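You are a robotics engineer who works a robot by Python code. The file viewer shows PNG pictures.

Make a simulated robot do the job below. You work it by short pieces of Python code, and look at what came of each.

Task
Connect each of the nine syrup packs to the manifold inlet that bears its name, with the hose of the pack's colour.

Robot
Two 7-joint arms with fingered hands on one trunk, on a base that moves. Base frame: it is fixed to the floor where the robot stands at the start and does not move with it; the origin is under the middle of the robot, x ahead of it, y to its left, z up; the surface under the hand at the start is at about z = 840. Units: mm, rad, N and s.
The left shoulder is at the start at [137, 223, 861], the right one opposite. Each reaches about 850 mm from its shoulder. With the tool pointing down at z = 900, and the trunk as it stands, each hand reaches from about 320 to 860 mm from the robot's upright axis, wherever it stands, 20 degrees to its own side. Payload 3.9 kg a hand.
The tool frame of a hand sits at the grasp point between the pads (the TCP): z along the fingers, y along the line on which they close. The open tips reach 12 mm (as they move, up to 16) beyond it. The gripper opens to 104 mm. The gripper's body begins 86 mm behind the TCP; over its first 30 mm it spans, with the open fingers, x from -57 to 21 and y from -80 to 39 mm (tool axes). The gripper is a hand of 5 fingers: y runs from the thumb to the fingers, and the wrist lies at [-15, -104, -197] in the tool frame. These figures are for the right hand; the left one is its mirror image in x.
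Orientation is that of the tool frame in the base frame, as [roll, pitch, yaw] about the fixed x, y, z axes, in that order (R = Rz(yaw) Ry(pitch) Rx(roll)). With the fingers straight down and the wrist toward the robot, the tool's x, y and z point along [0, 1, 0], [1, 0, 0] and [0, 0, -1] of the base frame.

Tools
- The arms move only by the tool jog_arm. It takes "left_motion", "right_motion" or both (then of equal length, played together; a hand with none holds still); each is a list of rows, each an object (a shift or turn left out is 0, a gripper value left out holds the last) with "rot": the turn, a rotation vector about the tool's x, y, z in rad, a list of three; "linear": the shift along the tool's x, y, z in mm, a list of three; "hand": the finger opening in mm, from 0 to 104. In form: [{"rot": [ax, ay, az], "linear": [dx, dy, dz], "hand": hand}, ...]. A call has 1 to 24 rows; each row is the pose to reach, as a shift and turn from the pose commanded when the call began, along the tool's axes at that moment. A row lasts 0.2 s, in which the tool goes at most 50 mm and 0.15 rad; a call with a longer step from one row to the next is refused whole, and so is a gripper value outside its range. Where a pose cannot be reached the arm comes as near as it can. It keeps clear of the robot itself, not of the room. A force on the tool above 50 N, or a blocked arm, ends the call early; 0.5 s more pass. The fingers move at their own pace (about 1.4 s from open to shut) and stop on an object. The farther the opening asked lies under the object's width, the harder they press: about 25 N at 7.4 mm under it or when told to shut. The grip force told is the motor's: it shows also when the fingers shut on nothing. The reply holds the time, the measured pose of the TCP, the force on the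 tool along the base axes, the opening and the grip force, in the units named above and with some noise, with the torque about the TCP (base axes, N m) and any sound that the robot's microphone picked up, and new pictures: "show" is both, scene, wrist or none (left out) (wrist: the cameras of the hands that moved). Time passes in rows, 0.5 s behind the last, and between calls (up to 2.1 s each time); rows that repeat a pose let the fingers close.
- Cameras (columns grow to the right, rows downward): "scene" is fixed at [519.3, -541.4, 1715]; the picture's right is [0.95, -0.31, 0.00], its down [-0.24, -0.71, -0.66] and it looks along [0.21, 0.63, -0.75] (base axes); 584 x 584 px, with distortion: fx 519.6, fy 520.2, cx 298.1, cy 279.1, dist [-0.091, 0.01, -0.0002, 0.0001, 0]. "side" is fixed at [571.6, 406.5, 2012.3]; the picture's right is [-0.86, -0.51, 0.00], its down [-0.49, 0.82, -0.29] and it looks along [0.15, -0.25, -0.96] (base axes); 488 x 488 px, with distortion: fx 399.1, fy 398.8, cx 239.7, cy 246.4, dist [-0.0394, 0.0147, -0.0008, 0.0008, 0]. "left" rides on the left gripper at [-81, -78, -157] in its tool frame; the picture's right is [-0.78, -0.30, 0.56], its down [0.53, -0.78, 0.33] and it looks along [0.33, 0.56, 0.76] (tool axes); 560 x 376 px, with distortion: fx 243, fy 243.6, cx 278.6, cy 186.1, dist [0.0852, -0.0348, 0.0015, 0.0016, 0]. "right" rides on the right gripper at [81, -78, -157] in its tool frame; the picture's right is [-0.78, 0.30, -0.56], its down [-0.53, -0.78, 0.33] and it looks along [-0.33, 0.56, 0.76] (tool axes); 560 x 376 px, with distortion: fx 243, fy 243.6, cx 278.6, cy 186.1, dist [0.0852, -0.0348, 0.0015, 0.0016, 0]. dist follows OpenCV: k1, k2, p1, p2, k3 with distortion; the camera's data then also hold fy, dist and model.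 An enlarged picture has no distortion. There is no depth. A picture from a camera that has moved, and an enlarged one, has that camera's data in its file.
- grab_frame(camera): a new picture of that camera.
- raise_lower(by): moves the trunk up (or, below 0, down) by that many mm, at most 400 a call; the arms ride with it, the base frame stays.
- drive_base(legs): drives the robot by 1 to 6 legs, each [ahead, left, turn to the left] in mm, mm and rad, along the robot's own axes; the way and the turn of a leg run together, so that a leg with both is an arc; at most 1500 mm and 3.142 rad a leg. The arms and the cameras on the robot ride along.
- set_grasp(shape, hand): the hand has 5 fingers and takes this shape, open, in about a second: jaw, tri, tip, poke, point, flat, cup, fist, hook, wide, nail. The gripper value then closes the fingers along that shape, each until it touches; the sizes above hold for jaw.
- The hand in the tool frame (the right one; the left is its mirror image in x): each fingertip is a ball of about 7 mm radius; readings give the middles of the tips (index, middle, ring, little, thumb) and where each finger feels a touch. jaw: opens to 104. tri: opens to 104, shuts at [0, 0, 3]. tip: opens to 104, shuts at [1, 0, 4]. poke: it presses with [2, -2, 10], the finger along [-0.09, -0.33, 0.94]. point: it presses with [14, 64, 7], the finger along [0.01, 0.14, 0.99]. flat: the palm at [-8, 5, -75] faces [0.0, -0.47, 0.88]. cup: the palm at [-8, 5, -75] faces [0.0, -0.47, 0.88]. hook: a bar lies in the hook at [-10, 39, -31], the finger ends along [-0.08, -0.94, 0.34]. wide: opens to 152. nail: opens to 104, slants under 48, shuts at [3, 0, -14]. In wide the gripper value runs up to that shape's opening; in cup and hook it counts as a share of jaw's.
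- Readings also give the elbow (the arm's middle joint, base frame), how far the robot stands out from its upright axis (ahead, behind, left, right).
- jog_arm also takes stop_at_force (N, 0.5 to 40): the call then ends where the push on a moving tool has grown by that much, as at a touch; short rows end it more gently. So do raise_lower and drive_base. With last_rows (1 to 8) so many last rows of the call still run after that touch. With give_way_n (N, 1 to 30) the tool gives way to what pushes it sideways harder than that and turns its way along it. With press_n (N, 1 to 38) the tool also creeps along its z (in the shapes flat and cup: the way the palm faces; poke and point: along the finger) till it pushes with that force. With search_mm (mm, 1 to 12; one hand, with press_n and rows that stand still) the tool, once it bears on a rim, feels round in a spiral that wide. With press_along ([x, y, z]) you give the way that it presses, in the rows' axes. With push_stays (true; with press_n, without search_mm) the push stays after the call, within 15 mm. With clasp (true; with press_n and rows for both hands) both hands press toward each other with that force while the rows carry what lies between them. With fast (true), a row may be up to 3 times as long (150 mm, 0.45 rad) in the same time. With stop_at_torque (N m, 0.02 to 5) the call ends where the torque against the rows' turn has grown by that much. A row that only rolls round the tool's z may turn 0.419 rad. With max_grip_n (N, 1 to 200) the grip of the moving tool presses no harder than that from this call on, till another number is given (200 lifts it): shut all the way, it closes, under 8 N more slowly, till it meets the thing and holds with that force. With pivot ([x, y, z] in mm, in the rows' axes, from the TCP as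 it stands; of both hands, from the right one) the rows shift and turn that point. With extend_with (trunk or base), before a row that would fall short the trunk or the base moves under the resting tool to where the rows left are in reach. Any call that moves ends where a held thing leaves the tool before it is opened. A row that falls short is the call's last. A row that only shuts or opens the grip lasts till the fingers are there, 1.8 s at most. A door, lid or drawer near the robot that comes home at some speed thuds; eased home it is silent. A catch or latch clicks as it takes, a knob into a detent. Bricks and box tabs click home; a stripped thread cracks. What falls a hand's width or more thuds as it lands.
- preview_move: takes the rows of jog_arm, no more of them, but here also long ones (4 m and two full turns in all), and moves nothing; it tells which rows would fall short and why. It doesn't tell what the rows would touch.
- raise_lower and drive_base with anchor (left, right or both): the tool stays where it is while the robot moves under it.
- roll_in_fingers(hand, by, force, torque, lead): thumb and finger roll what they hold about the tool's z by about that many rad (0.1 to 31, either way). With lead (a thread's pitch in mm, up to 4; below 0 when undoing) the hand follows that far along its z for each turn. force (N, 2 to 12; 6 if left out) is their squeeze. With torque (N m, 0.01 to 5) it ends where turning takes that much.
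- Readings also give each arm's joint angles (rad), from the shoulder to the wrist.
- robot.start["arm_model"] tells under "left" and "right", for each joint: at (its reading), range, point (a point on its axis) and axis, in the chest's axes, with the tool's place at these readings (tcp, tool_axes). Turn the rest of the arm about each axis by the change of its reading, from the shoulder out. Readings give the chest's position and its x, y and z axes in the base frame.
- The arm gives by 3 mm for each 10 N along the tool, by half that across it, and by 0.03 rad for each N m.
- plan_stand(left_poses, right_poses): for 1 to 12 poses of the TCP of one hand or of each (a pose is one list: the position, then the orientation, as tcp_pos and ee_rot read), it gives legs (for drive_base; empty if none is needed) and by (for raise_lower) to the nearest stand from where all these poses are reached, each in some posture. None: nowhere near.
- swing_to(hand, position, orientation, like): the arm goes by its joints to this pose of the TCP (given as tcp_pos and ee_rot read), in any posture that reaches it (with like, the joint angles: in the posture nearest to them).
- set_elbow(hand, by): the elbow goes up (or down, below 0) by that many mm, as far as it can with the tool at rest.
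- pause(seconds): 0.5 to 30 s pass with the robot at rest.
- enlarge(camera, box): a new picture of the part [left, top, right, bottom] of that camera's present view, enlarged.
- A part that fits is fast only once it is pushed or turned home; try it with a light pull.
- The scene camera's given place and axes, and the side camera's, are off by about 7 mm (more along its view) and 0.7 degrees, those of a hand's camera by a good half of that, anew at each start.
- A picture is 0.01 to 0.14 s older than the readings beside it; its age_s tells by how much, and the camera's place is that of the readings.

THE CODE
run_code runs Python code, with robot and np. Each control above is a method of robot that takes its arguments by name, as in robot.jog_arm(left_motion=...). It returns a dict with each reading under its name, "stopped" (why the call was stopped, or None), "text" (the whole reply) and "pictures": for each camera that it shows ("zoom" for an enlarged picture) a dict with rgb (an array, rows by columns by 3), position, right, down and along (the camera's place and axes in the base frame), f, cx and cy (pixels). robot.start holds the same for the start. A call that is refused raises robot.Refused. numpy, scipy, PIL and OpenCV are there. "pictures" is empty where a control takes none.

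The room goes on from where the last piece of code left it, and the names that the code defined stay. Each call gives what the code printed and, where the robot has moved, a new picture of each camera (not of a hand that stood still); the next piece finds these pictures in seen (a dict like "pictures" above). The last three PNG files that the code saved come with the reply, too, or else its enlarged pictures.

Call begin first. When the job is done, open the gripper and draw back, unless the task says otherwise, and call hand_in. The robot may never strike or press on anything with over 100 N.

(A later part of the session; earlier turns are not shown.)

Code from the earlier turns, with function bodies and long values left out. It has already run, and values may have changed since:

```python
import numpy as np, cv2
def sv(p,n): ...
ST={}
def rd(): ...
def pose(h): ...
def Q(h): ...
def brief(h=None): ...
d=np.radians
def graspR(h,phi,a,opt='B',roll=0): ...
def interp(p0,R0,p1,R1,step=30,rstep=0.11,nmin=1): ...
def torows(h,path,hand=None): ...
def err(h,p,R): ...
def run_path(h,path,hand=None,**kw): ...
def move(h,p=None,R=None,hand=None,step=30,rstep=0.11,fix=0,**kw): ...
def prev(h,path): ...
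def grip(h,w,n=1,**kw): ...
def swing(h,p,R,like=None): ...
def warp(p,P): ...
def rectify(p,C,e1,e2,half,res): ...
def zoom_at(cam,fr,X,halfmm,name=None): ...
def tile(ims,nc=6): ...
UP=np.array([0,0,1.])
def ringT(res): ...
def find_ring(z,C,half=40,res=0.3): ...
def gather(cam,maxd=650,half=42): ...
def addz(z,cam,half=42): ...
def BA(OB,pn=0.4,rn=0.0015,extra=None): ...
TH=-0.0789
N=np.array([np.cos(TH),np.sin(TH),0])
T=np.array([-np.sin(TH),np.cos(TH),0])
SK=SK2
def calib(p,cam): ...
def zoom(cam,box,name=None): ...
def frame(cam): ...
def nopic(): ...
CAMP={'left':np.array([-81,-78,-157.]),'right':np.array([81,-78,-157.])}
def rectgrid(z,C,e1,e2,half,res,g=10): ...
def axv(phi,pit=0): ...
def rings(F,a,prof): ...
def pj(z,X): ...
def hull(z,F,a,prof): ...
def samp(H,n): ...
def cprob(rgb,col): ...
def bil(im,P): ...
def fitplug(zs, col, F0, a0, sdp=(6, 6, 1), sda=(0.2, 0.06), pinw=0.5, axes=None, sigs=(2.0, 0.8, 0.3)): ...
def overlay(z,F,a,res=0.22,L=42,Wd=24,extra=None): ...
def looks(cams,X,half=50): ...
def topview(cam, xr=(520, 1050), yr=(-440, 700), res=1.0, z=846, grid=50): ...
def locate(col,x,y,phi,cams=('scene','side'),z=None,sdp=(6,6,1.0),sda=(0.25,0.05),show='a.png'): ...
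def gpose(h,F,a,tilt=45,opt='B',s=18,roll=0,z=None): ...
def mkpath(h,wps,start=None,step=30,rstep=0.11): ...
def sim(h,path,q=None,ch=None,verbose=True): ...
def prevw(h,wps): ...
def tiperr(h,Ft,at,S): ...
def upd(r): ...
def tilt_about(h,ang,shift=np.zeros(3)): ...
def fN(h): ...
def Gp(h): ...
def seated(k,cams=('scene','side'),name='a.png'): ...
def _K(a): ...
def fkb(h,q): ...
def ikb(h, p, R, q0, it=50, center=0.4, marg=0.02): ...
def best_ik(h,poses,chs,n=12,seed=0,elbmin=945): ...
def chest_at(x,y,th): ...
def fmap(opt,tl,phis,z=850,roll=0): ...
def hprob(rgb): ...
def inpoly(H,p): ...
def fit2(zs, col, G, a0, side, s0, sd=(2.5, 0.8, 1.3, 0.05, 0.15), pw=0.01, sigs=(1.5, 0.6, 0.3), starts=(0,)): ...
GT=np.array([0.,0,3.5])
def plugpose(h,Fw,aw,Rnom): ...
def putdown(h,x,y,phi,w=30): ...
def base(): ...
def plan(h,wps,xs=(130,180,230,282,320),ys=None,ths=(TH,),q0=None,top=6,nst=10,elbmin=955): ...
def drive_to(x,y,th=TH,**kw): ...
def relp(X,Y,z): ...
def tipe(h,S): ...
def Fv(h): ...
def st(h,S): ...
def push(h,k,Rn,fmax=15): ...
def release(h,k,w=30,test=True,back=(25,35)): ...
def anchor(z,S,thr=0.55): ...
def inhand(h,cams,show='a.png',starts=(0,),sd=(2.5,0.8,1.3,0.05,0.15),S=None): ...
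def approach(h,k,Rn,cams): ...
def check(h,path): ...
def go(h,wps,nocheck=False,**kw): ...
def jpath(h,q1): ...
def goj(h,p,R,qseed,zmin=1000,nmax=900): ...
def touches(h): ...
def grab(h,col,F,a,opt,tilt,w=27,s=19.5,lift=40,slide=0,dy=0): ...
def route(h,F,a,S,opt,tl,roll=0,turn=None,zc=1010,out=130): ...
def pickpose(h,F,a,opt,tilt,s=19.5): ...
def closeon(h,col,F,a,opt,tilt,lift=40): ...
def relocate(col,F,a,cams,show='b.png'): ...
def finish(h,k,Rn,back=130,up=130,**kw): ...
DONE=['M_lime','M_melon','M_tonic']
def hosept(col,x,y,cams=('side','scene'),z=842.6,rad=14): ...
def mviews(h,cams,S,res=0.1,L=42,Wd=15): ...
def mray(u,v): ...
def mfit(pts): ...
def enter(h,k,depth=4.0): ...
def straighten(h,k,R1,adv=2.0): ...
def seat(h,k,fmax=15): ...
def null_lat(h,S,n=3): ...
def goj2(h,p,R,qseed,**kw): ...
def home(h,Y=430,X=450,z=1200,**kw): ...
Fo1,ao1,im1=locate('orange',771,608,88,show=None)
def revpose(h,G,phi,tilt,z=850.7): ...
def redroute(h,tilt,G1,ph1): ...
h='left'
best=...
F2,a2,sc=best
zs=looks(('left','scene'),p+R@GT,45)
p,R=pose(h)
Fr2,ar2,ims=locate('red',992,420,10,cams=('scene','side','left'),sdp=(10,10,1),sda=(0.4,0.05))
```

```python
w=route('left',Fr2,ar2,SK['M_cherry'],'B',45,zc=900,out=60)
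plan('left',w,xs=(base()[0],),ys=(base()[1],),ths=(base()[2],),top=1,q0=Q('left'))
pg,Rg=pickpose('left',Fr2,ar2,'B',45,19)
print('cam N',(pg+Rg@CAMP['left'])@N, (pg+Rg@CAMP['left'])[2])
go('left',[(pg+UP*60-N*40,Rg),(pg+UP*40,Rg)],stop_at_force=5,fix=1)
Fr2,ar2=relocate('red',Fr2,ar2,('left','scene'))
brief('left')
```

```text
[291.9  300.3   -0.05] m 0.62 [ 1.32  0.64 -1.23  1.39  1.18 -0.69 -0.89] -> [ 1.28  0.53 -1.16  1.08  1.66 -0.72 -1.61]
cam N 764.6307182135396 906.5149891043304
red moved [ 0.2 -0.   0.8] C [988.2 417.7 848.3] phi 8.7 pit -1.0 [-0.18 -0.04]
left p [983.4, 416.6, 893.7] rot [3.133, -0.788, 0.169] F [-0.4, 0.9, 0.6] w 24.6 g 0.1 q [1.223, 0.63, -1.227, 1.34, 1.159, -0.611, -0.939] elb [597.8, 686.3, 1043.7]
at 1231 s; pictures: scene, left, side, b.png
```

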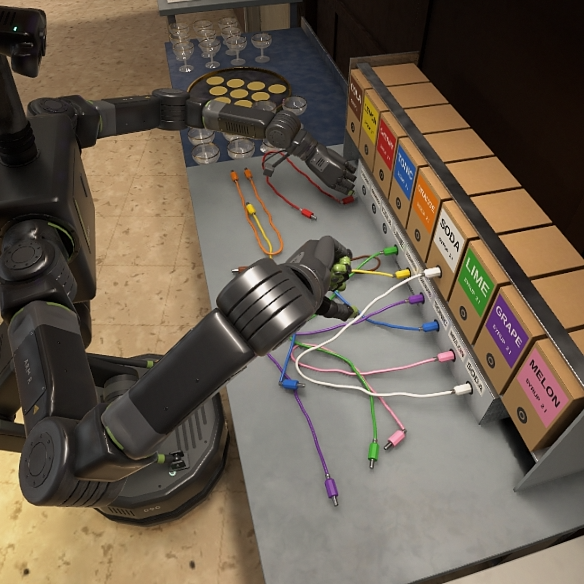

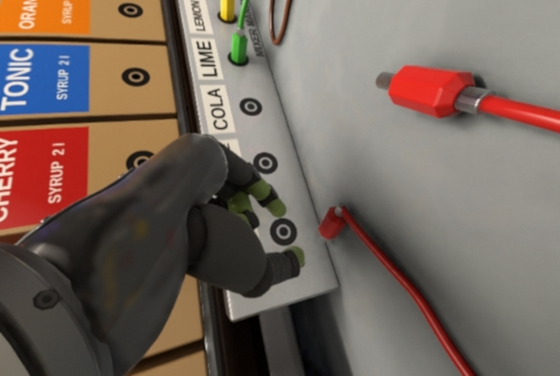

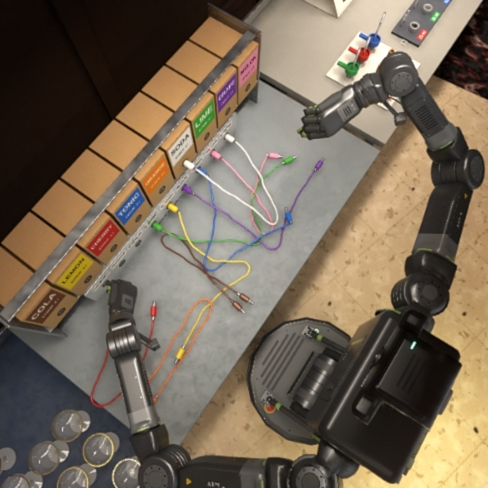

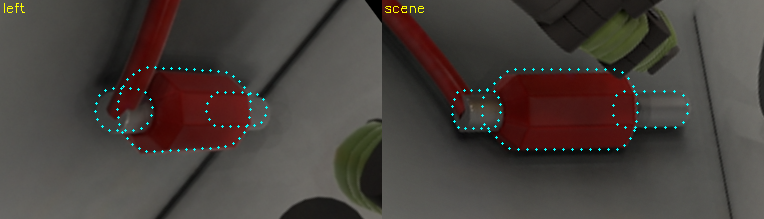

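```python
Fr2=np.array([1003.8,420.2,847.8]); ar2=axv(d(9.0))
ok=grab('left','red',Fr2,ar2,'B',45,w=25,s=19,lift=32)
if ok and ST['left_gripper_width']>6:
    Rn=graspR('left',TH,d(45))
    ims=approach('left','M_cherry',Rn,('left','scene','side'))
```

```text
at grasp [-0.8 -0.5  1.7] [0.7, 0.0, -0.6] []
closed w 8.5 g 22.3 F [-0.4, 0.1, 0.0] [[-1.1, 7.0, 4.5], [-1.0, -10.4, 4.0]]
lifted w 8.5 g 11.5 F [-0.5, 0.3, -0.7] [[-1.4, 6.0, 5.2], [-2.6, -9.2, 5.3]]
anchor [('left', None), ('scene', 0.2), ('side', 0.1)]
inhand s 20.0 off [-5.1 -0.8  4.6] tilt 47.3 yaw -1.9 tip [18.7 -2.  33.9] [-0.3   0.27  0.11]
anchor [('left', None), ('scene', 0.1), ('side', 0.2)]
inhand s 18.6 off [-5.7 -2.4  5.8] tilt 44.7 yaw 0.1 tip [18.2 -2.4 32.9] [-0.21  0.14  0.05]
  tip [-6.5 -1.4  2.2] [-2.3  2.7] F [-0.1  0.1 -0.2] w 8.0 g 11.5
at 1246 s; pictures: scene, left, side, a.png
```

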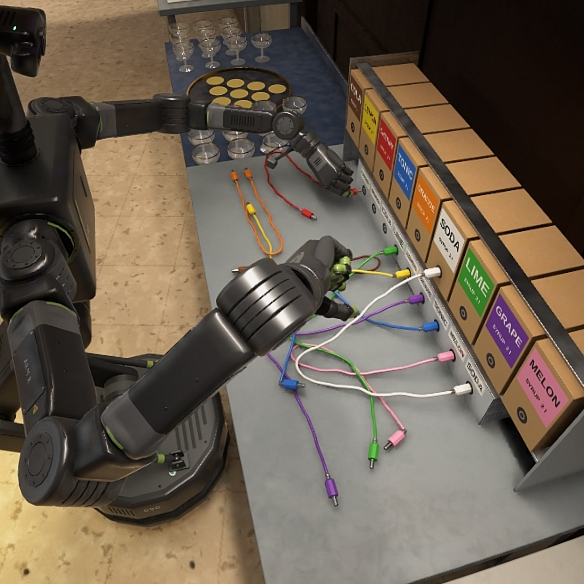

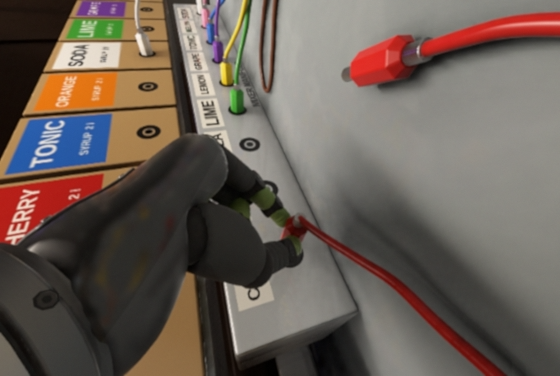

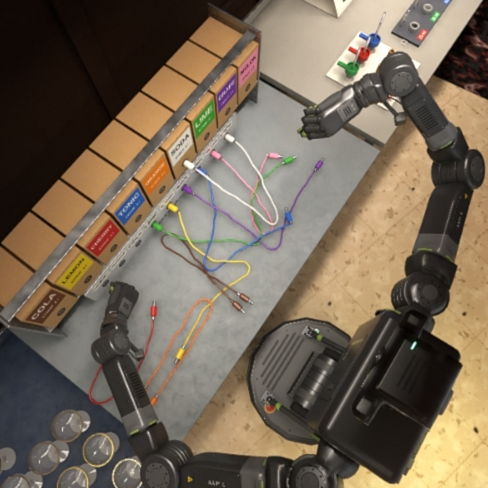

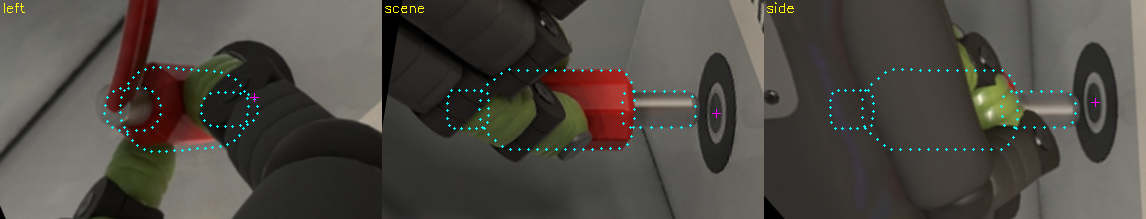

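```python
putdown('left',950,405,-5,w=25)
Fr2,ar2,ims=locate('red',950,405,-5,cams=('scene','side','left'))
print(pose('left'))
```

```text
red F [967.489 405.283 848.634] C [951.489 405.294 848.549] phi -0.0 pit 0.3 [0.785 0.034 0.56 ]
(array([945.5, 404.3, 922.1]), array([[ 0.706, -0.082,  0.704],
       [-0.059, -0.997, -0.057],
       [ 0.706, -0.001, -0.708]]))
at 1253 s; pictures: scene, left, side, a.png
```

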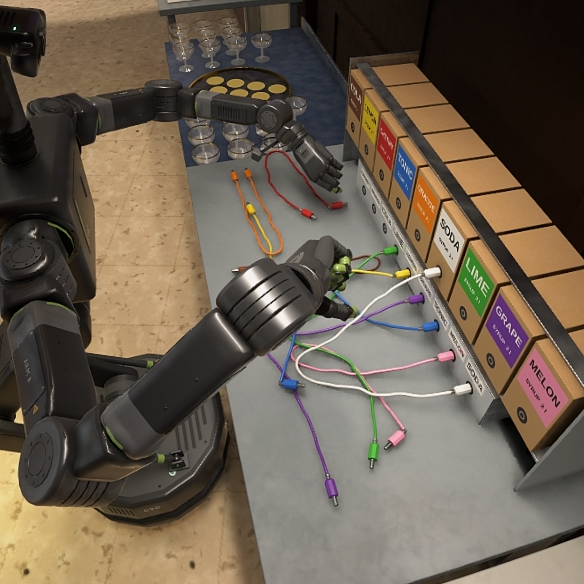

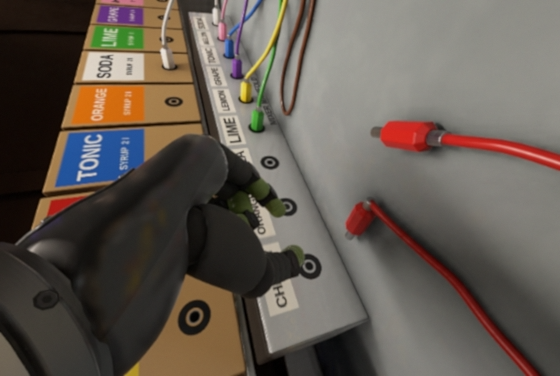

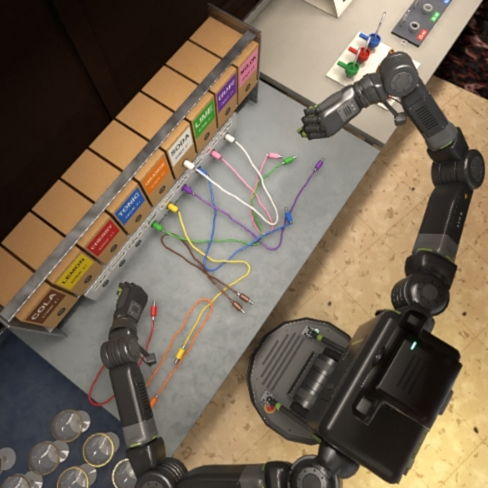

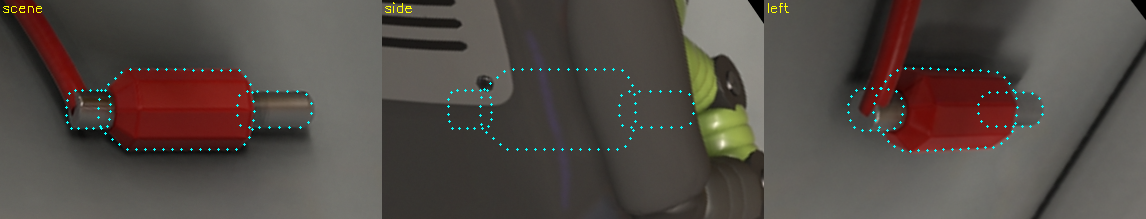

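```python
def grab(h,col,F,a,opt,tilt,w=27,s=19.5,lift=40,slide=0,dy=0,dz=0):
    pg,Rg=pickpose(h,F,a,opt,tilt,s); pg=pg+UP*dz; ah=np.r_[a[:2],0]; off=Rg[:,1]*dy
    if abs(ST[h+'_gripper_width']-w)>3.5: grip(h,w)
    move(h,pg+UP*28+ah*slide+off,Rg,fix=2,stop_at_force=5)
    r=move(h,pg+UP*2.5+ah*slide+off,Rg,step=5,stop_at_force=4)
    if r['stopped']: brief(h); print(touches(h),pg); return False
    if slide: move(h,pg+UP*2+off,Rg,step=3,stop_at_force=4)
    r=move(h,pg,Rg,stop_at_force=4,fix=1); rd()
    for i in range(2):
        e=pose(h)[0]-pg
        print('at grasp',e.round(1),ST[h+'_wrist_force'],touches(h))
        if e[2]<0.6 or ST[h+'_wrist_force'][2]>2.5: break
        move(h,pg-UP*e[2]*0.5,Rg,stop_at_force=4); rd()
    return closeon(h,col,F,a,opt,tilt,lift)
Fr2[2]=848; ar2=axv(0.)
ok=grab('left','red',Fr2,ar2,'B',45,w=25,s=19,lift=32)
if ok and ST['left_gripper_width']>6 and ST['left_grasp_force']>20:
    ims=approach('left','M_cherry',Rn,('left','scene','side'))
```

```text
d=np.radians
at grasp [-2.1  0.3 -2.2] [0.4, 0.3, 0.2] []
closed w 12.6 g 25.2 F [-0.4, 0.4, 0.6] [[-1.2, 7.9, 2.6], [-1.1, -8.7, 2.9]]
lifted w 12.5 g 25.0 F [0.1, 0.9, 0.2] [[-1.0, 7.9, 2.8], [-1.1, -8.6, 3.3]]
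anchor [('left', None), ('scene', 0.2), ('side', 0.1)]
inhand s 18.7 off [-1.7 -0.9  1.6] tilt 46.2 yaw -0.7 tip [21.6 -1.2 29.5] [-0.11  0.28  0.01]
anchor [('left', None), ('scene', 0.1), ('side', 0.2)]
inhand s 19.4 off [-1.2 -1.8  1.1] tilt 46.4 yaw -1.8 tip [22.5 -2.8 29.5] [-0.15  0.14  0.04]
  tip [-4.9  3.3  0.4] [ 1.2 -0.3] F [-0.4  0.1 -0.1] w 12.5 g 25.7
at 1269 s; pictures: scene, left, side, a.png
```

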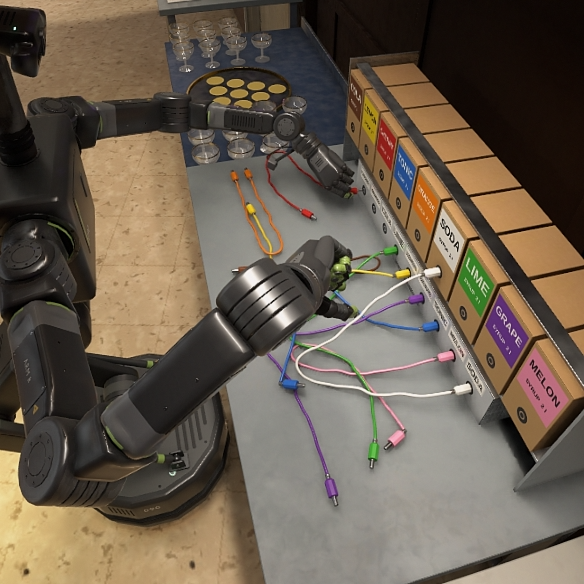

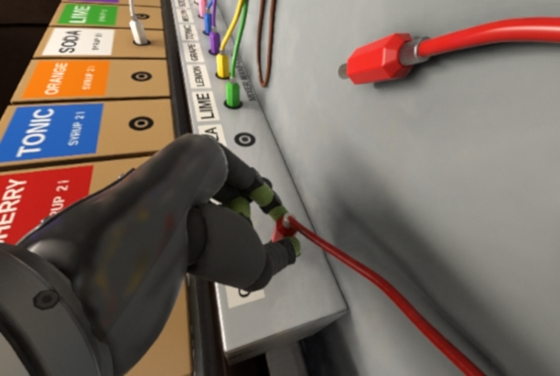

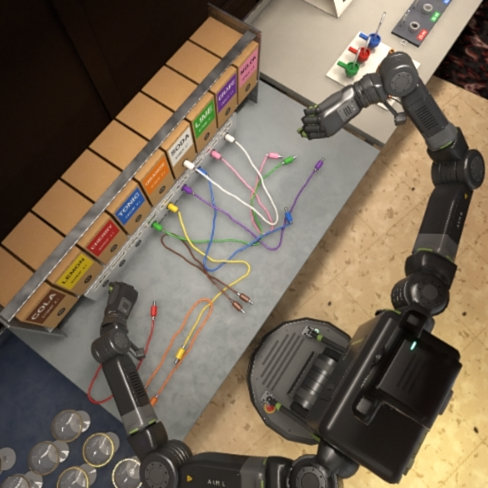

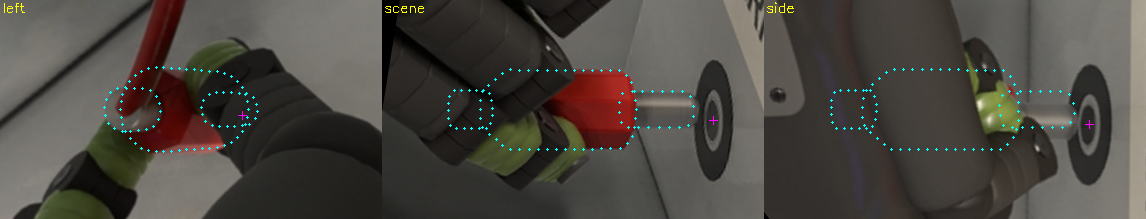

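```python
finish('left','M_cherry',Rn)
print(DONE)
```

```text
  tip [-3.6  1.  -0.5] [-0.   0.4] F [ 0.   0.2 -0.1] w 12.5 g 24.7 
  tip [5.8 0.5 1. ] [-0.1  0.2] F [-3.3  1.7 -0.8] w 12.5 g 25.0 
  tip [10.1  0.5  0.6] [-0.2  0.2] F [-3.9  0.3 -0.2] w 12.5 g 24.5 
  tip [12.2 -0.1 -1. ] [-0.1  0.2] F [-8.   1.5 -0.7] w 12.6 g 24.9 
  tip [15.8  2.3 -0.4] [-0.3 -0.1] F [-9.3  1.7 -1.5] w 12.5 g 25.4 snap
  tip [16.7  1.6 -0.3] [-0.3 -0.1] F [-11.2   1.4  -1.2] w 12.5 g 24.8 
  tip [17.1  1.5 -0.3] [-0.1 -0.1] F [-16.    3.4  -0.2] w 12.6 g 25.0 
snap True
SHORT left [4.119 0.005]
pull test
  tip [15.7  1.6 -1.9] [0.1 0.4] F [ 3.2  1.5 -2.7] w 12.0 g 24.7 
SHORT left [4.188 0.001]
['M_lime', 'M_melon', 'M_tonic', 'M_lemon', 'M_grape', 'M_soda', 'P_soda', 'M_cherry']
at 1291 s; pictures: scene, left, side
```

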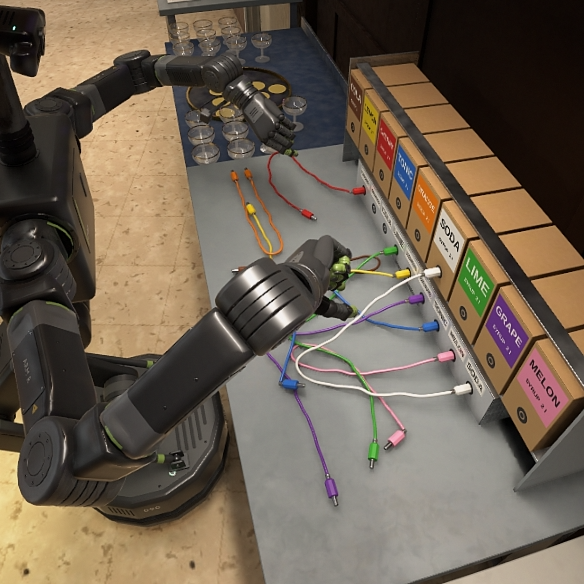

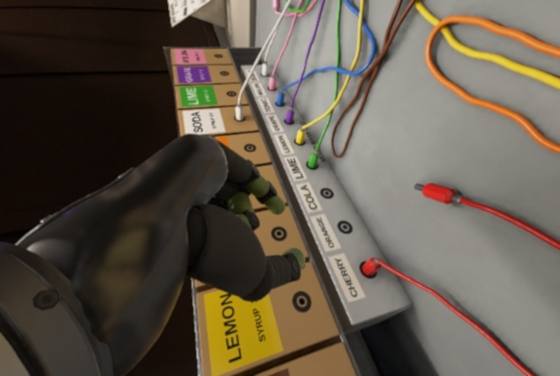

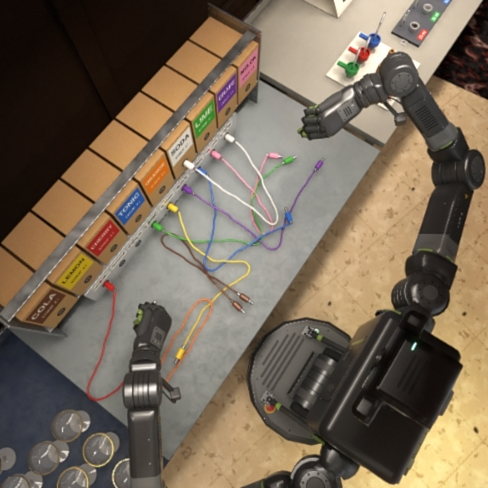

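```python
home('left',Y=430,X=450,z=1150)
seated('M_cherry',name='b.png')
drive_to(285,30)
FL,aL,im1=locate('brown',668,262,166,show=None)
FR,aR,im2=locate('brown',662,230,175,show=None)
sv(tile(im1+im2,2),'a.png')
b=base(); one=dict(xs=(b[0],),ys=(b[1],),ths=(b[2],),top=1,nst=30)
plan('left',route('left',FL,aL,SK['M_cola'],'A',34,25,turn=166-360,zc=930),**one)
plan('left',route('left',FR,aR,SK['M_cola'],'A',34,25,turn=177-360,zc=930),**one)
plan('left',route('left',Fo1,ao1,SK['M_orange'],'B',45,zc=930),**one)
```

```text
jpath min z 1045 max N 797
left q [ 1.41  1.55 -0.88  1.67  2.2  -1.26 -1.66]
base [281.7    27.2    -0.063] None
brown F [653.985 265.216 847.229] C [669.53  261.43  847.369] phi 166.3 pit -0.5 [0.726 0.533]
brown F [645.738 231.552 847.007] C [661.696 230.5   847.488] phi 176.2 pit -1.7 [0.702 0.501]
[281.7   27.2   -0.06] m 0.23 [ 1.55  0.91 -1.6   1.42  2.34 -1.72 -1.02] -> [ 1.46  0.6  -1.42  1.17  0.92 -1.3   2.5 ]
[281.7   27.2   -0.06] m 0.26 [ 1.36  0.95 -1.33  1.54  2.25 -1.63 -0.78] -> [ 1.42  0.6  -1.34  1.17  0.87 -1.33  2.47]
[281.7   27.2   -0.06] m 0.57 [ 0.97  1.5  -1.06  1.84  0.51 -1.15  0.43] -> [ 1.24  0.73 -0.95  0.79  1.95 -1.02 -2.14]
at 1297 s; pictures: scene, right, left, side, b.png, a.png
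```

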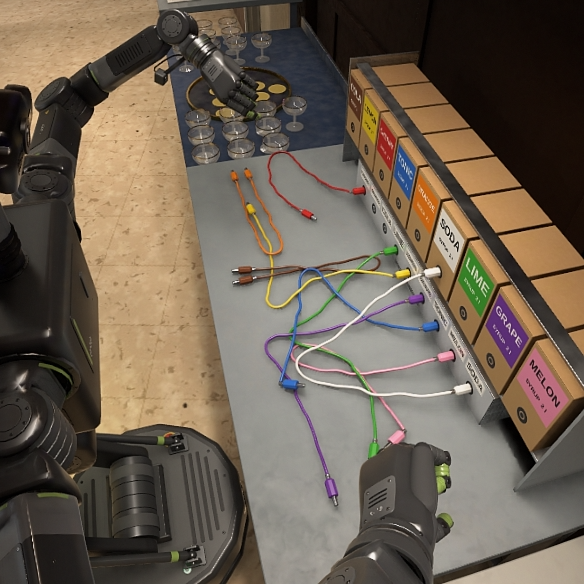

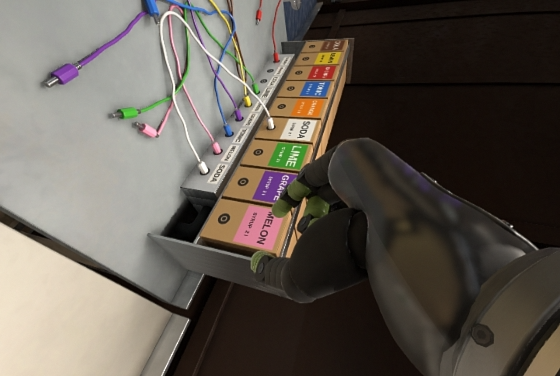

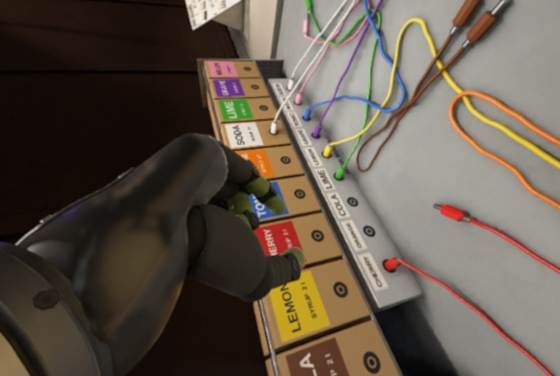

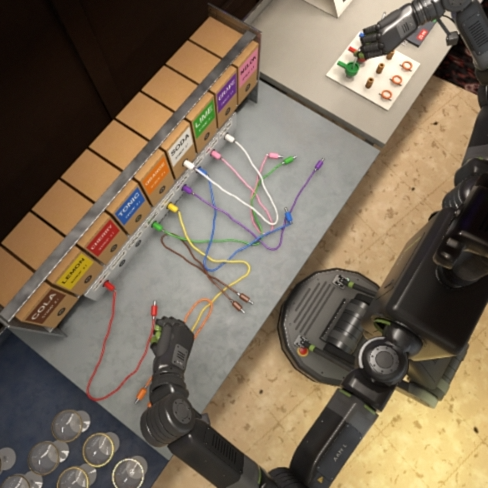

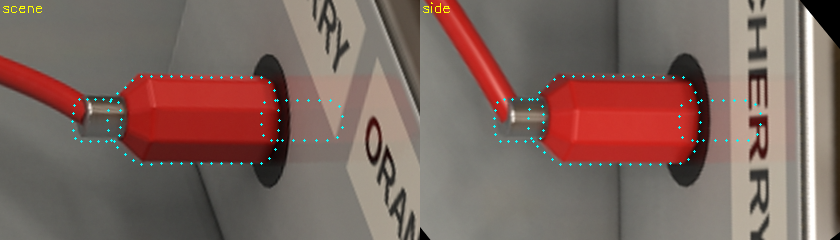

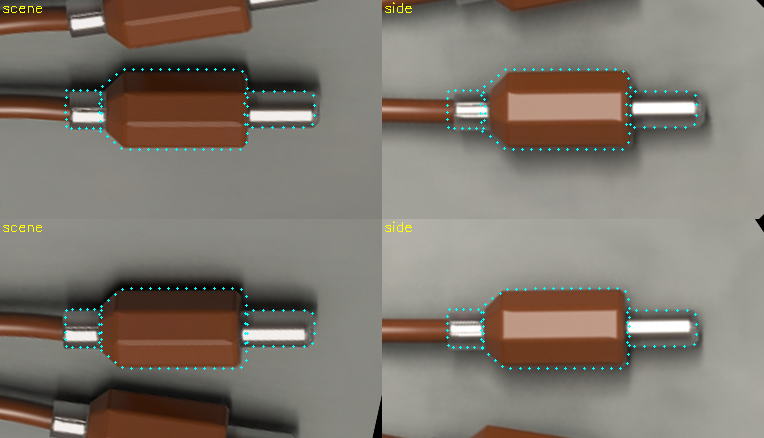

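```python
h='left'
pg,Rg=pickpose(h,FL,aL,'A',34,19.5)
goj2(h,pg+UP*200+N*20,Rg,np.array([1.55,0.91,-1.6,1.42,2.34,-1.72,-1.02]))
grip(h,23)
go(h,[(pg+UP*45+aL*22,Rg)],stop_at_force=5,fix=1)
FL2,aL2=relocate('brown',FL,aL,('left','scene','side'))
brief(h)
```

```text
jpath min z 1051 max N 717
left q [ 1.55  0.82 -1.24  1.31  2.33 -2.   -0.78]
brown moved [-0.   0.6 -0.9] C [669.5 262.  846.5] phi 170.2 pit 0.6 [0.02 0.19 0.  ]
left p [653.6, 265.0, 898.0] rot [3.135, 0.592, -0.242] F [-0.3, 0.2, 0.2] w 22.6 g 0.0 q [1.244, 0.935, -1.297, 1.477, 2.171, -1.751, -0.979] elb [532.0, 488.2, 1076.9]
at 1310 s; pictures: scene, left, side, b.png
```

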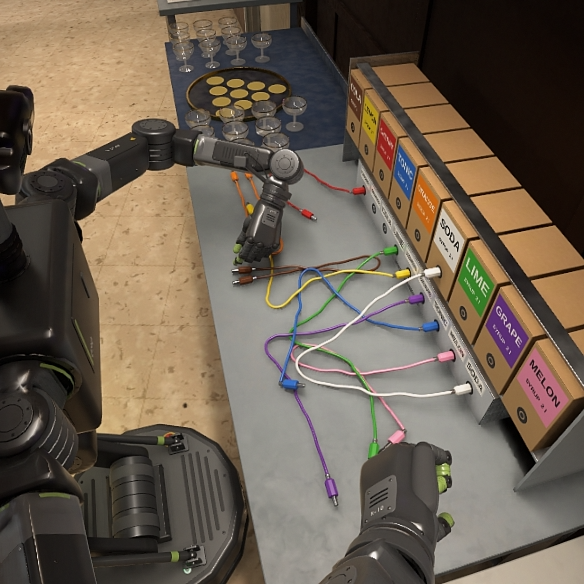

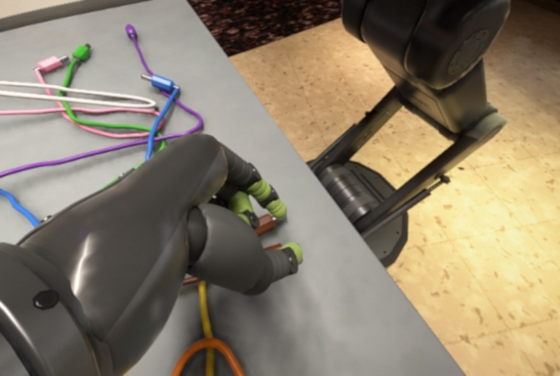

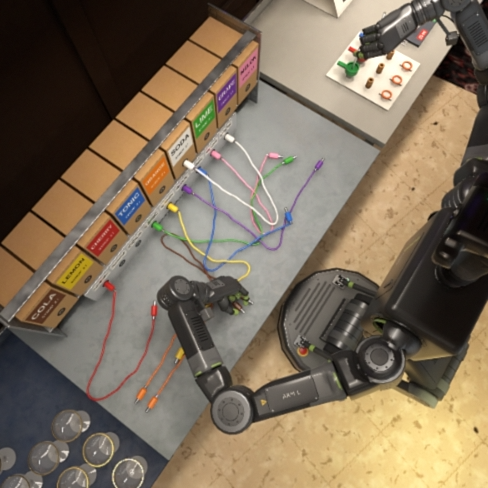

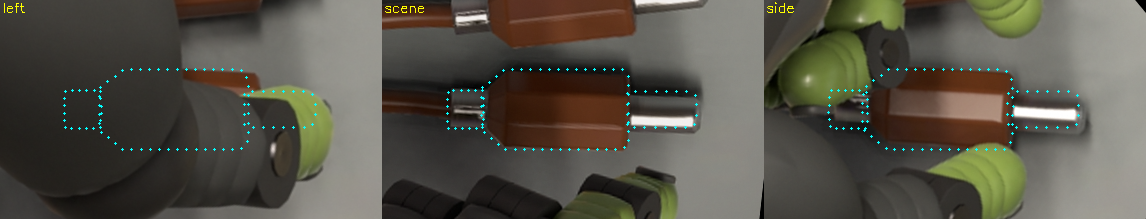

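```python
FL[2]=847.8; aL=axv(d(166.3))
ok=grab(h,'brown',FL,aL,'A',34,w=23,s=19,lift=35,slide=28,dy=-2)
if ok: ims=inhand(h,('left','scene','side'))
```

```text
at grasp [-0.4  1.5 -0.9] [-0.6, 0.6, -0.5] []
closed w 12.5 g 24.6 F [-0.1, -0.9, 0.1] [[-0.9, 9.0, 3.5], [-0.2, -7.9, 2.1]]
lifted w 12.6 g 25.1 F [-0.4, -0.2, 0.1] [[-1.4, 9.2, 2.8], [0.3, -8.3, 2.0]]
inhand s 19.9 off [ 0.5 -0.7  0.9] tilt 29.3 yaw -1.0 tip [-29.9  -1.3  21.4] [0.23 0.15 0.15]
at 1323 s; pictures: scene, left, side, a.png
```

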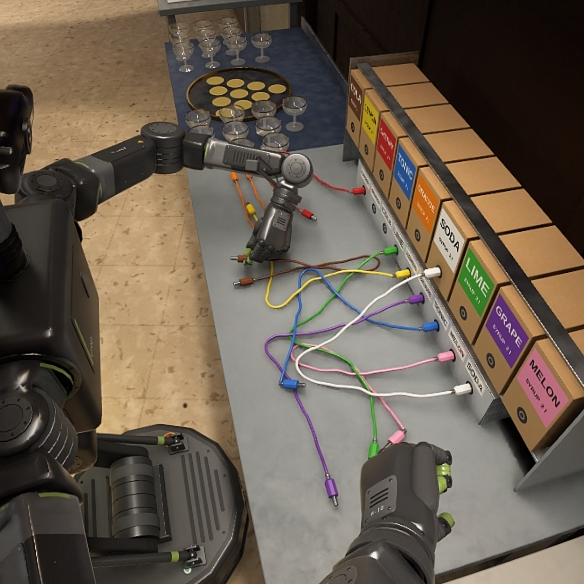

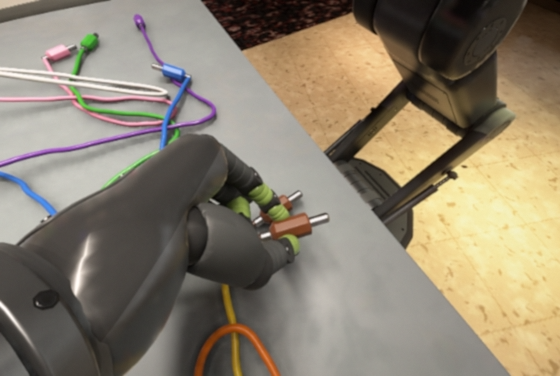

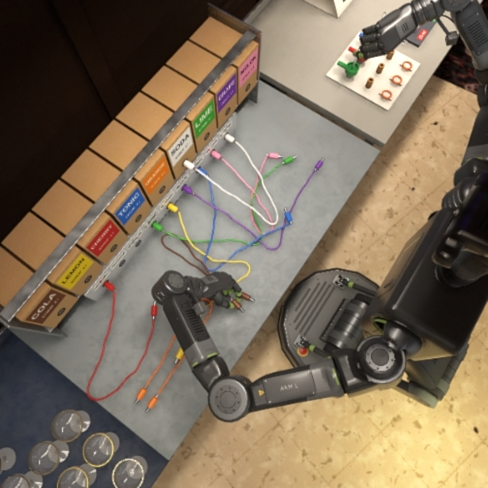

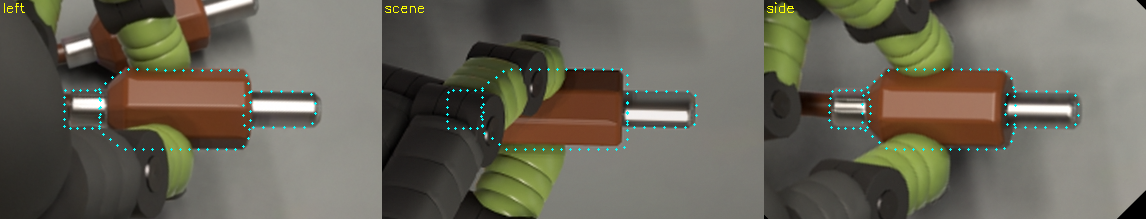

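```python
S=SK['M_cola']
for ro in (15,25,32):
    Rn=graspR(h,TH,d(34),'A',d(ro)); p,R=plugpose(h,S,N,Rn); c=p+R@CAMP[h]; print(ro,'cam N',c@N,'z',c[2],'y',c[1])
w=route(h,FL,aL,S,'A',34,25,turn=166.3-360,zc=925,out=130)
for p,R in w: print(p.round(0),(p+R@CAMP[h]).round(0))
go(h,w[2:5],stop_at_force=5)
```

```text
15 cam N 966.0246293484626 z 1073.9924668218525 y 230.85665421799
25 cam N 966.0246293484626 z 1075.93759212474 y 264.95028874989674
32 cam N 966.0246293484626 z 1073.7442436541394 y 288.7697393568118
[675. 260. 914.] [ 713.  331. 1089.]
[675. 260. 854.] [ 713.  331. 1029.]
[675. 260. 925.] [ 713.  331. 1100.]
[713. 262. 925.] [ 706.  328. 1107.]
[751. 264. 925.] [ 720.  304. 1111.]
[789. 266. 925.] [ 756.  281. 1115.]
[827. 268. 925.] [ 803.  272. 1117.]
[865. 270. 925.] [ 845.  275. 1117.]
[995. 260. 882.] [ 975.  265. 1074.]
at 1329 s; pictures: scene, left, side
```

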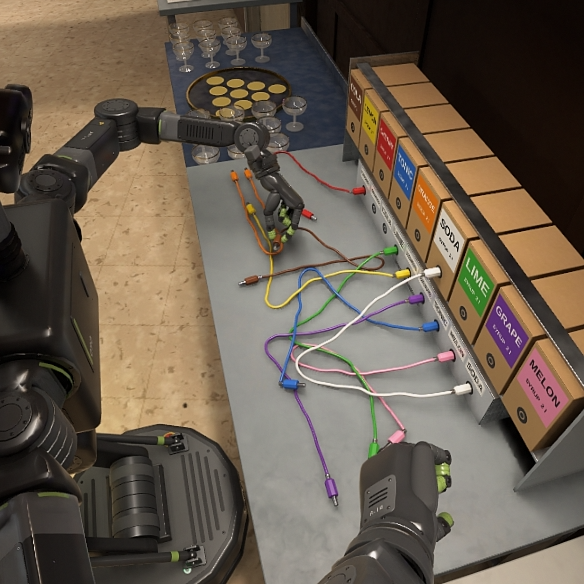

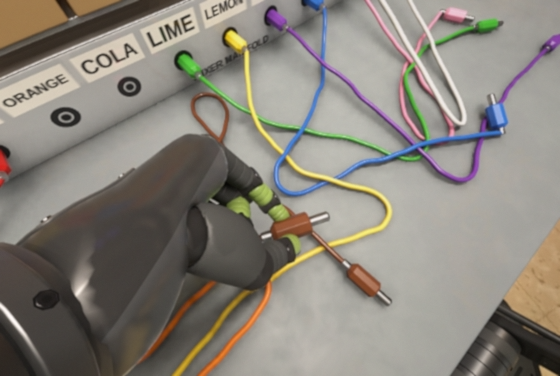

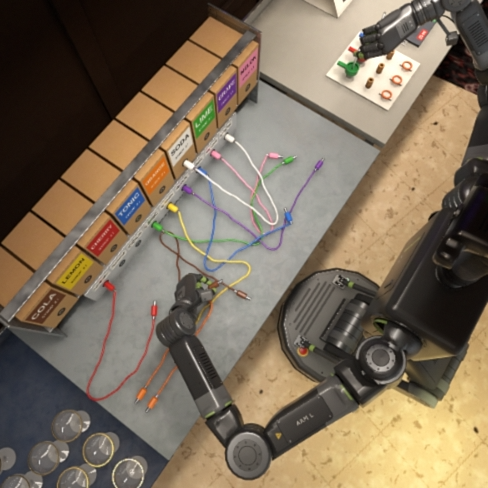

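```python
go(h,w[5:8],stop_at_force=5)
ims=inhand(h,('left','scene','side'),starts=(-0.12,0,0.12))
Rn=graspR(h,TH,d(34),'A',d(25)); p,R=plugpose(h,S,N,Rn); c=p+R@CAMP[h]; print('cam N',c@N,'z',c[2]); brief(h)
```

```text
inhand s 20.8 off [0.8 0.7 1.4] tilt 28.7 yaw -0.5 tip [-30.6   0.3  22.1] [-0.12  0.39  0.14]
cam N 966.2588508926917 z 1077.0699304564669
left p [865.1, 271.7, 925.5] rot [-2.635, 0.535, -2.947] F [-0.5, -0.1, -1.0] w 12.5 g 24.8 q [1.388, 0.923, -1.391, 1.808, 0.887, -1.497, 2.752] elb [541.7, 485.1, 1106.6]
at 1335 s; pictures: scene, left, side, a.png
```

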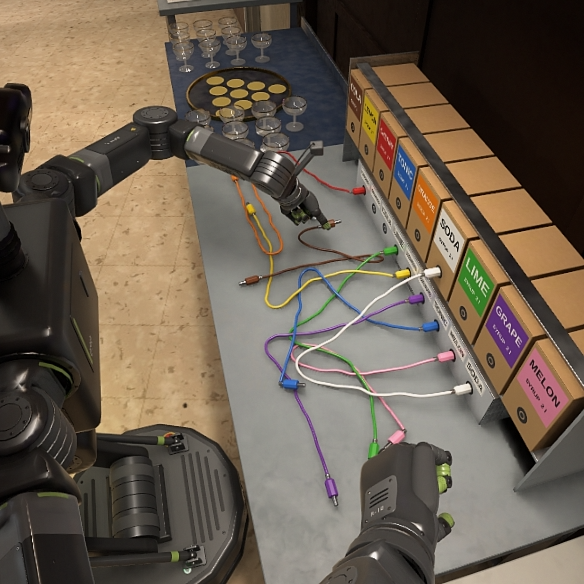

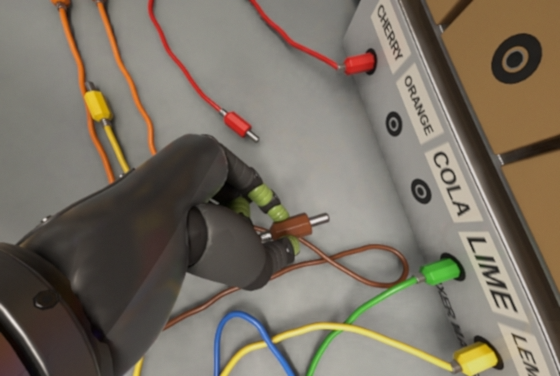

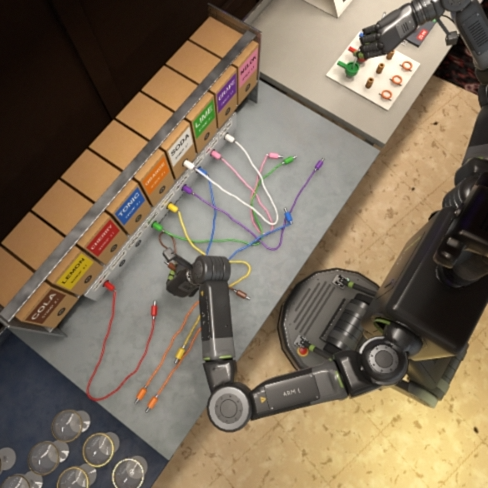

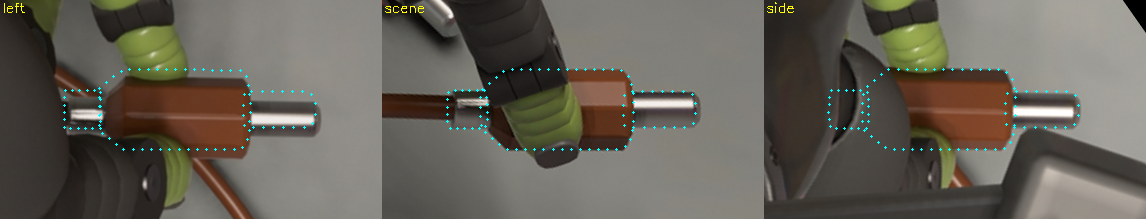

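```python
ims=approach(h,'M_cola',Rn,('left','scene','side'))
p,R=pose(h); c=p+R@CAMP[h]; print('cam',c,c@N)
o=[]
for cam in ('side','scene'):
    z=zoom_at(cam,frame(cam),c+N*20,90)
    im=rectify(z,c,-T,-N,70,0.3)
    n=im.shape[0]//2
    cv2.drawMarker(im,(n,n),(255,0,255),0,12,1)
    yy=int(n-(992.5-c@N)/0.3); cv2.line(im,(0,yy),(im.shape[1],yy),(0,255,255),1)
    o.append(im)
sv(tile(o,2),'b.png')
```

```text
anchor [('left', 1.5), ('scene', 0.3), ('side', 0.5)]
inhand s 19.0 off [-0.1  1.  -0.2] tilt 30.4 yaw -1.9 tip [-29.4  -0.1  20.5] [0.11 0.27 0.16]
anchor [('left', 1.3), ('scene', 0.1), ('side', 0.3)]
inhand s 19.4 off [0.7 0.3 1.2] tilt 31.6 yaw -4.0 tip [-28.5  -2.2  22.6] [0.03 0.16 0.08]
  tip [-5.5 -2.1 -1.4] [-2.3 -0. ] F [-0.3  0.5 -0.3] w 12.5 g 25.3 
cam [ 967.216  264.503 1075.151] 943.3592962506264
at 1345 s; pictures: scene, left, side, a.png, b.png
```

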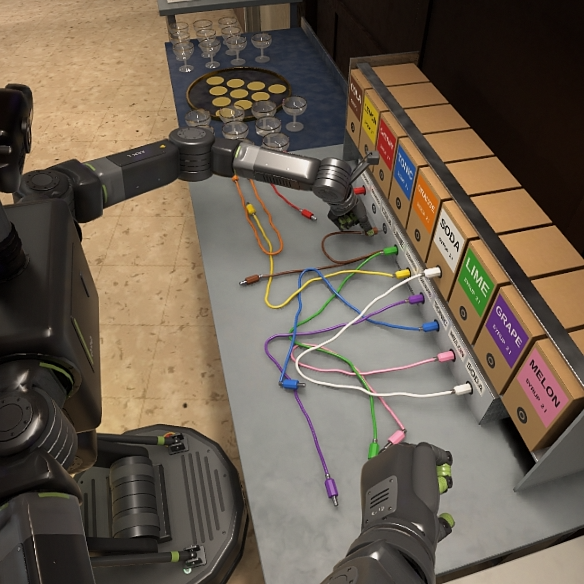

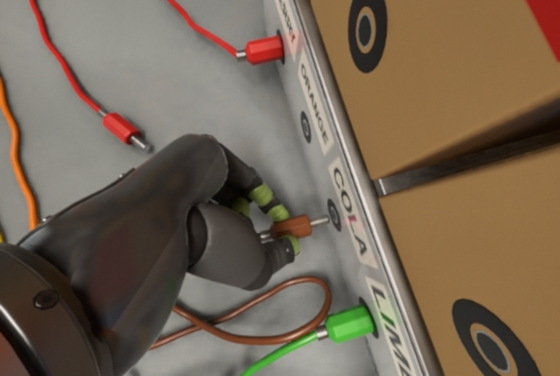

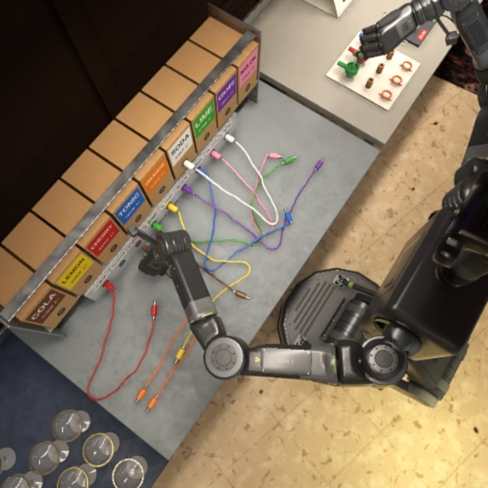

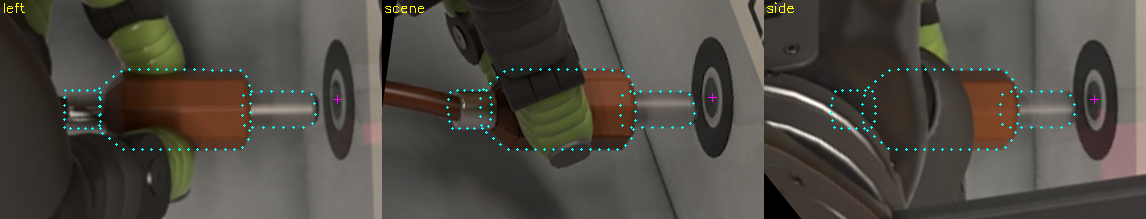

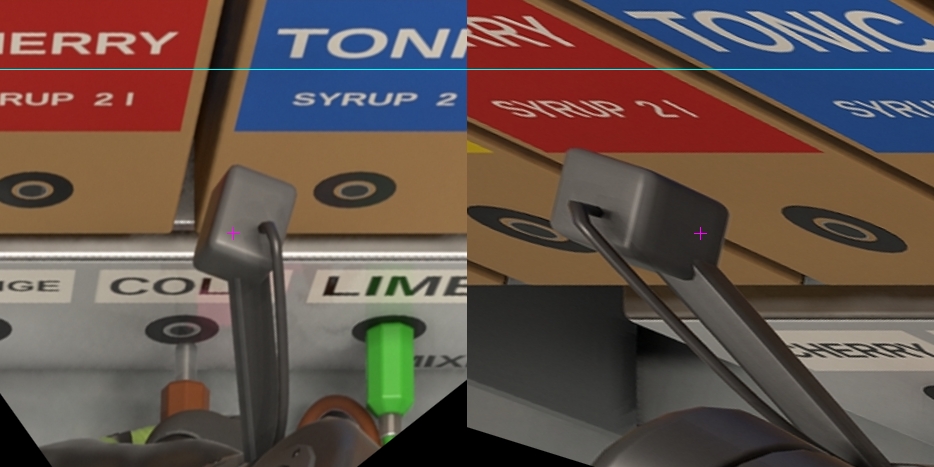

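```python
ok=finish(h,'M_cola',Rn)
if ok: seated('M_cola')
print(DONE); brief(h)
```

```text
tip [-4.1 -0.5  0.3] [-0.3 -0.2] F [-0.1  0.3 -0.1] w 12.7 g 25.1 
  tip [ 6.6 -1.3 -1.1] [-0.3 -0.2] F [-3.2 -0.9  0.7] w 13.0 g 24.8 
  tip [ 9.1 -1.   0.4] [-0.4 -0.3] F [-6.1  0.5 -0.2] w 13.0 g 25.4 
  tip [12.  -0.   0.8] [-0.3 -0.4] F [-10.1  -0.9   0.7] w 13.0 g 24.3 
  tip [16.2 -0.9  0.3] [-0.3 -0.5] F [-11.7  -0.   -0.8] w 12.9 g 24.8 snap
  tip [16.7 -0.8  0.1] [-0.3 -0.5] F [-15.   -1.8   0.1] w 12.9 g 24.5 
snap True
pull test
  tip [12.3 -0.8 -2.1] [-0.5  0. ] F [4.8 0.7 0.1] w 12.1 g 25.2 
['M_lime', 'M_melon', 'M_tonic', 'M_lemon', 'M_grape', 'M_soda', 'P_soda', 'M_cherry', 'M_cola']
left p [831.6, 288.6, 1048.3] rot [-2.65, 0.463, -2.906] F [0.4, -0.3, -0.5] w 32.2 g 0.1 q [1.621, 0.96, -1.281, 1.855, 1.15, -1.798, 2.684] elb [541.5, 490.6, 1157.2]
at 1367 s; pictures: scene, left, side, a.png
```

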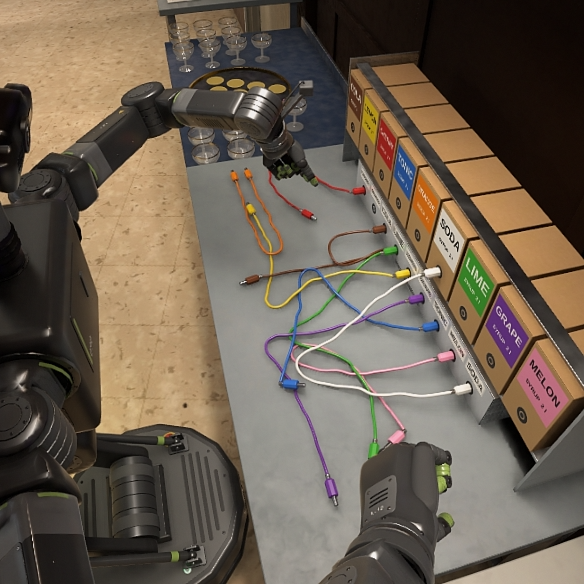

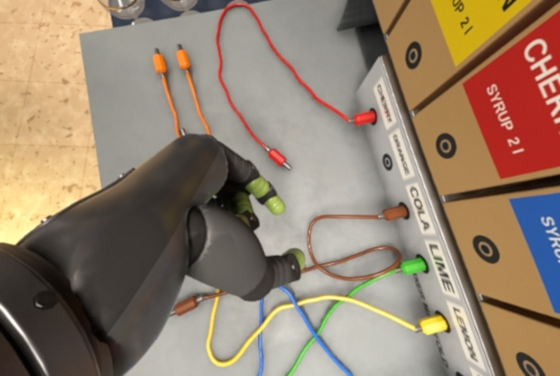

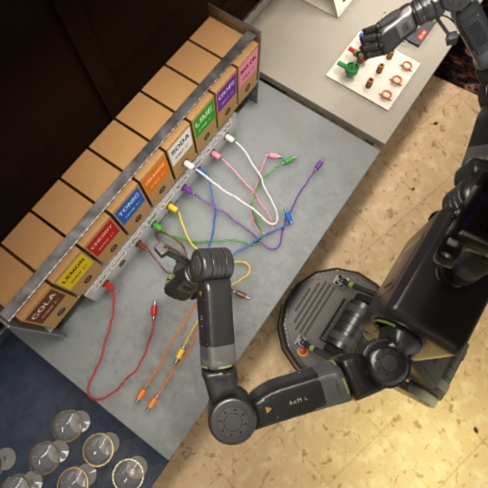

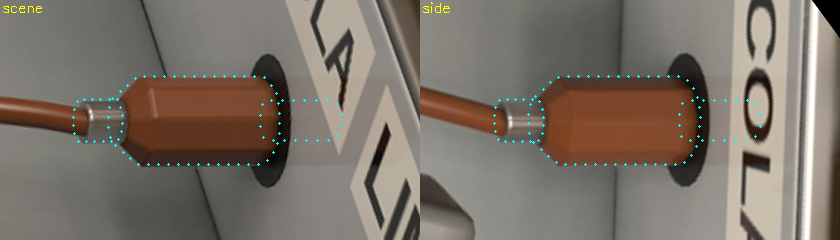

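```python
home('left',Y=430,X=450,z=1150)
Fo1,ao1,ims=locate('orange',770,607,90,show=None)
pg,Rg=pickpose(h,Fo1,ao1,'B',45,19)
goj2(h,pg+UP*220,Rg,np.array([1.3,1.45,-1.4,1.84,0.51,-1.15,0.43]))
grip(h,23)
go(h,[(pg+UP*45,Rg)],stop_at_force=5,fix=1)
F2,a2=relocate('orange',Fo1,ao1,('left','scene','side'))
brief(h)
```

```text
jpath min z 1039 max N 804
left q [ 1.56  1.25 -1.12  1.76  1.68 -1.52  0.52]
jpath min z 1057 max N 722
left q [ 1.4   1.54 -0.86  1.66  2.19 -1.26 -1.66]
orange F [770.015 623.153 847.8  ] C [770.106 607.154 847.788] phi 90.3 pit 0.0 [0.617 0.707]
jpath min z 1060 max N 720
left q [ 1.25  1.47 -0.94  1.82  0.72 -1.4   0.09]
orange moved [ 0.2  0.9 -0.4] C [770.3 608.  847.4] phi 90.5 pit -0.0 [-0.33  0.04  0.06]
left p [771.6, 603.8, 897.7] rot [-3.133, -0.781, 1.569] F [0.2, -0.7, 0.1] w 24.2 g 0.1 q [0.925, 1.456, -1.131, 1.785, 0.433, -1.094, 0.504] elb [385.7, 567.0, 1123.2]
at 1392 s; pictures: scene, left, side, b.png
```

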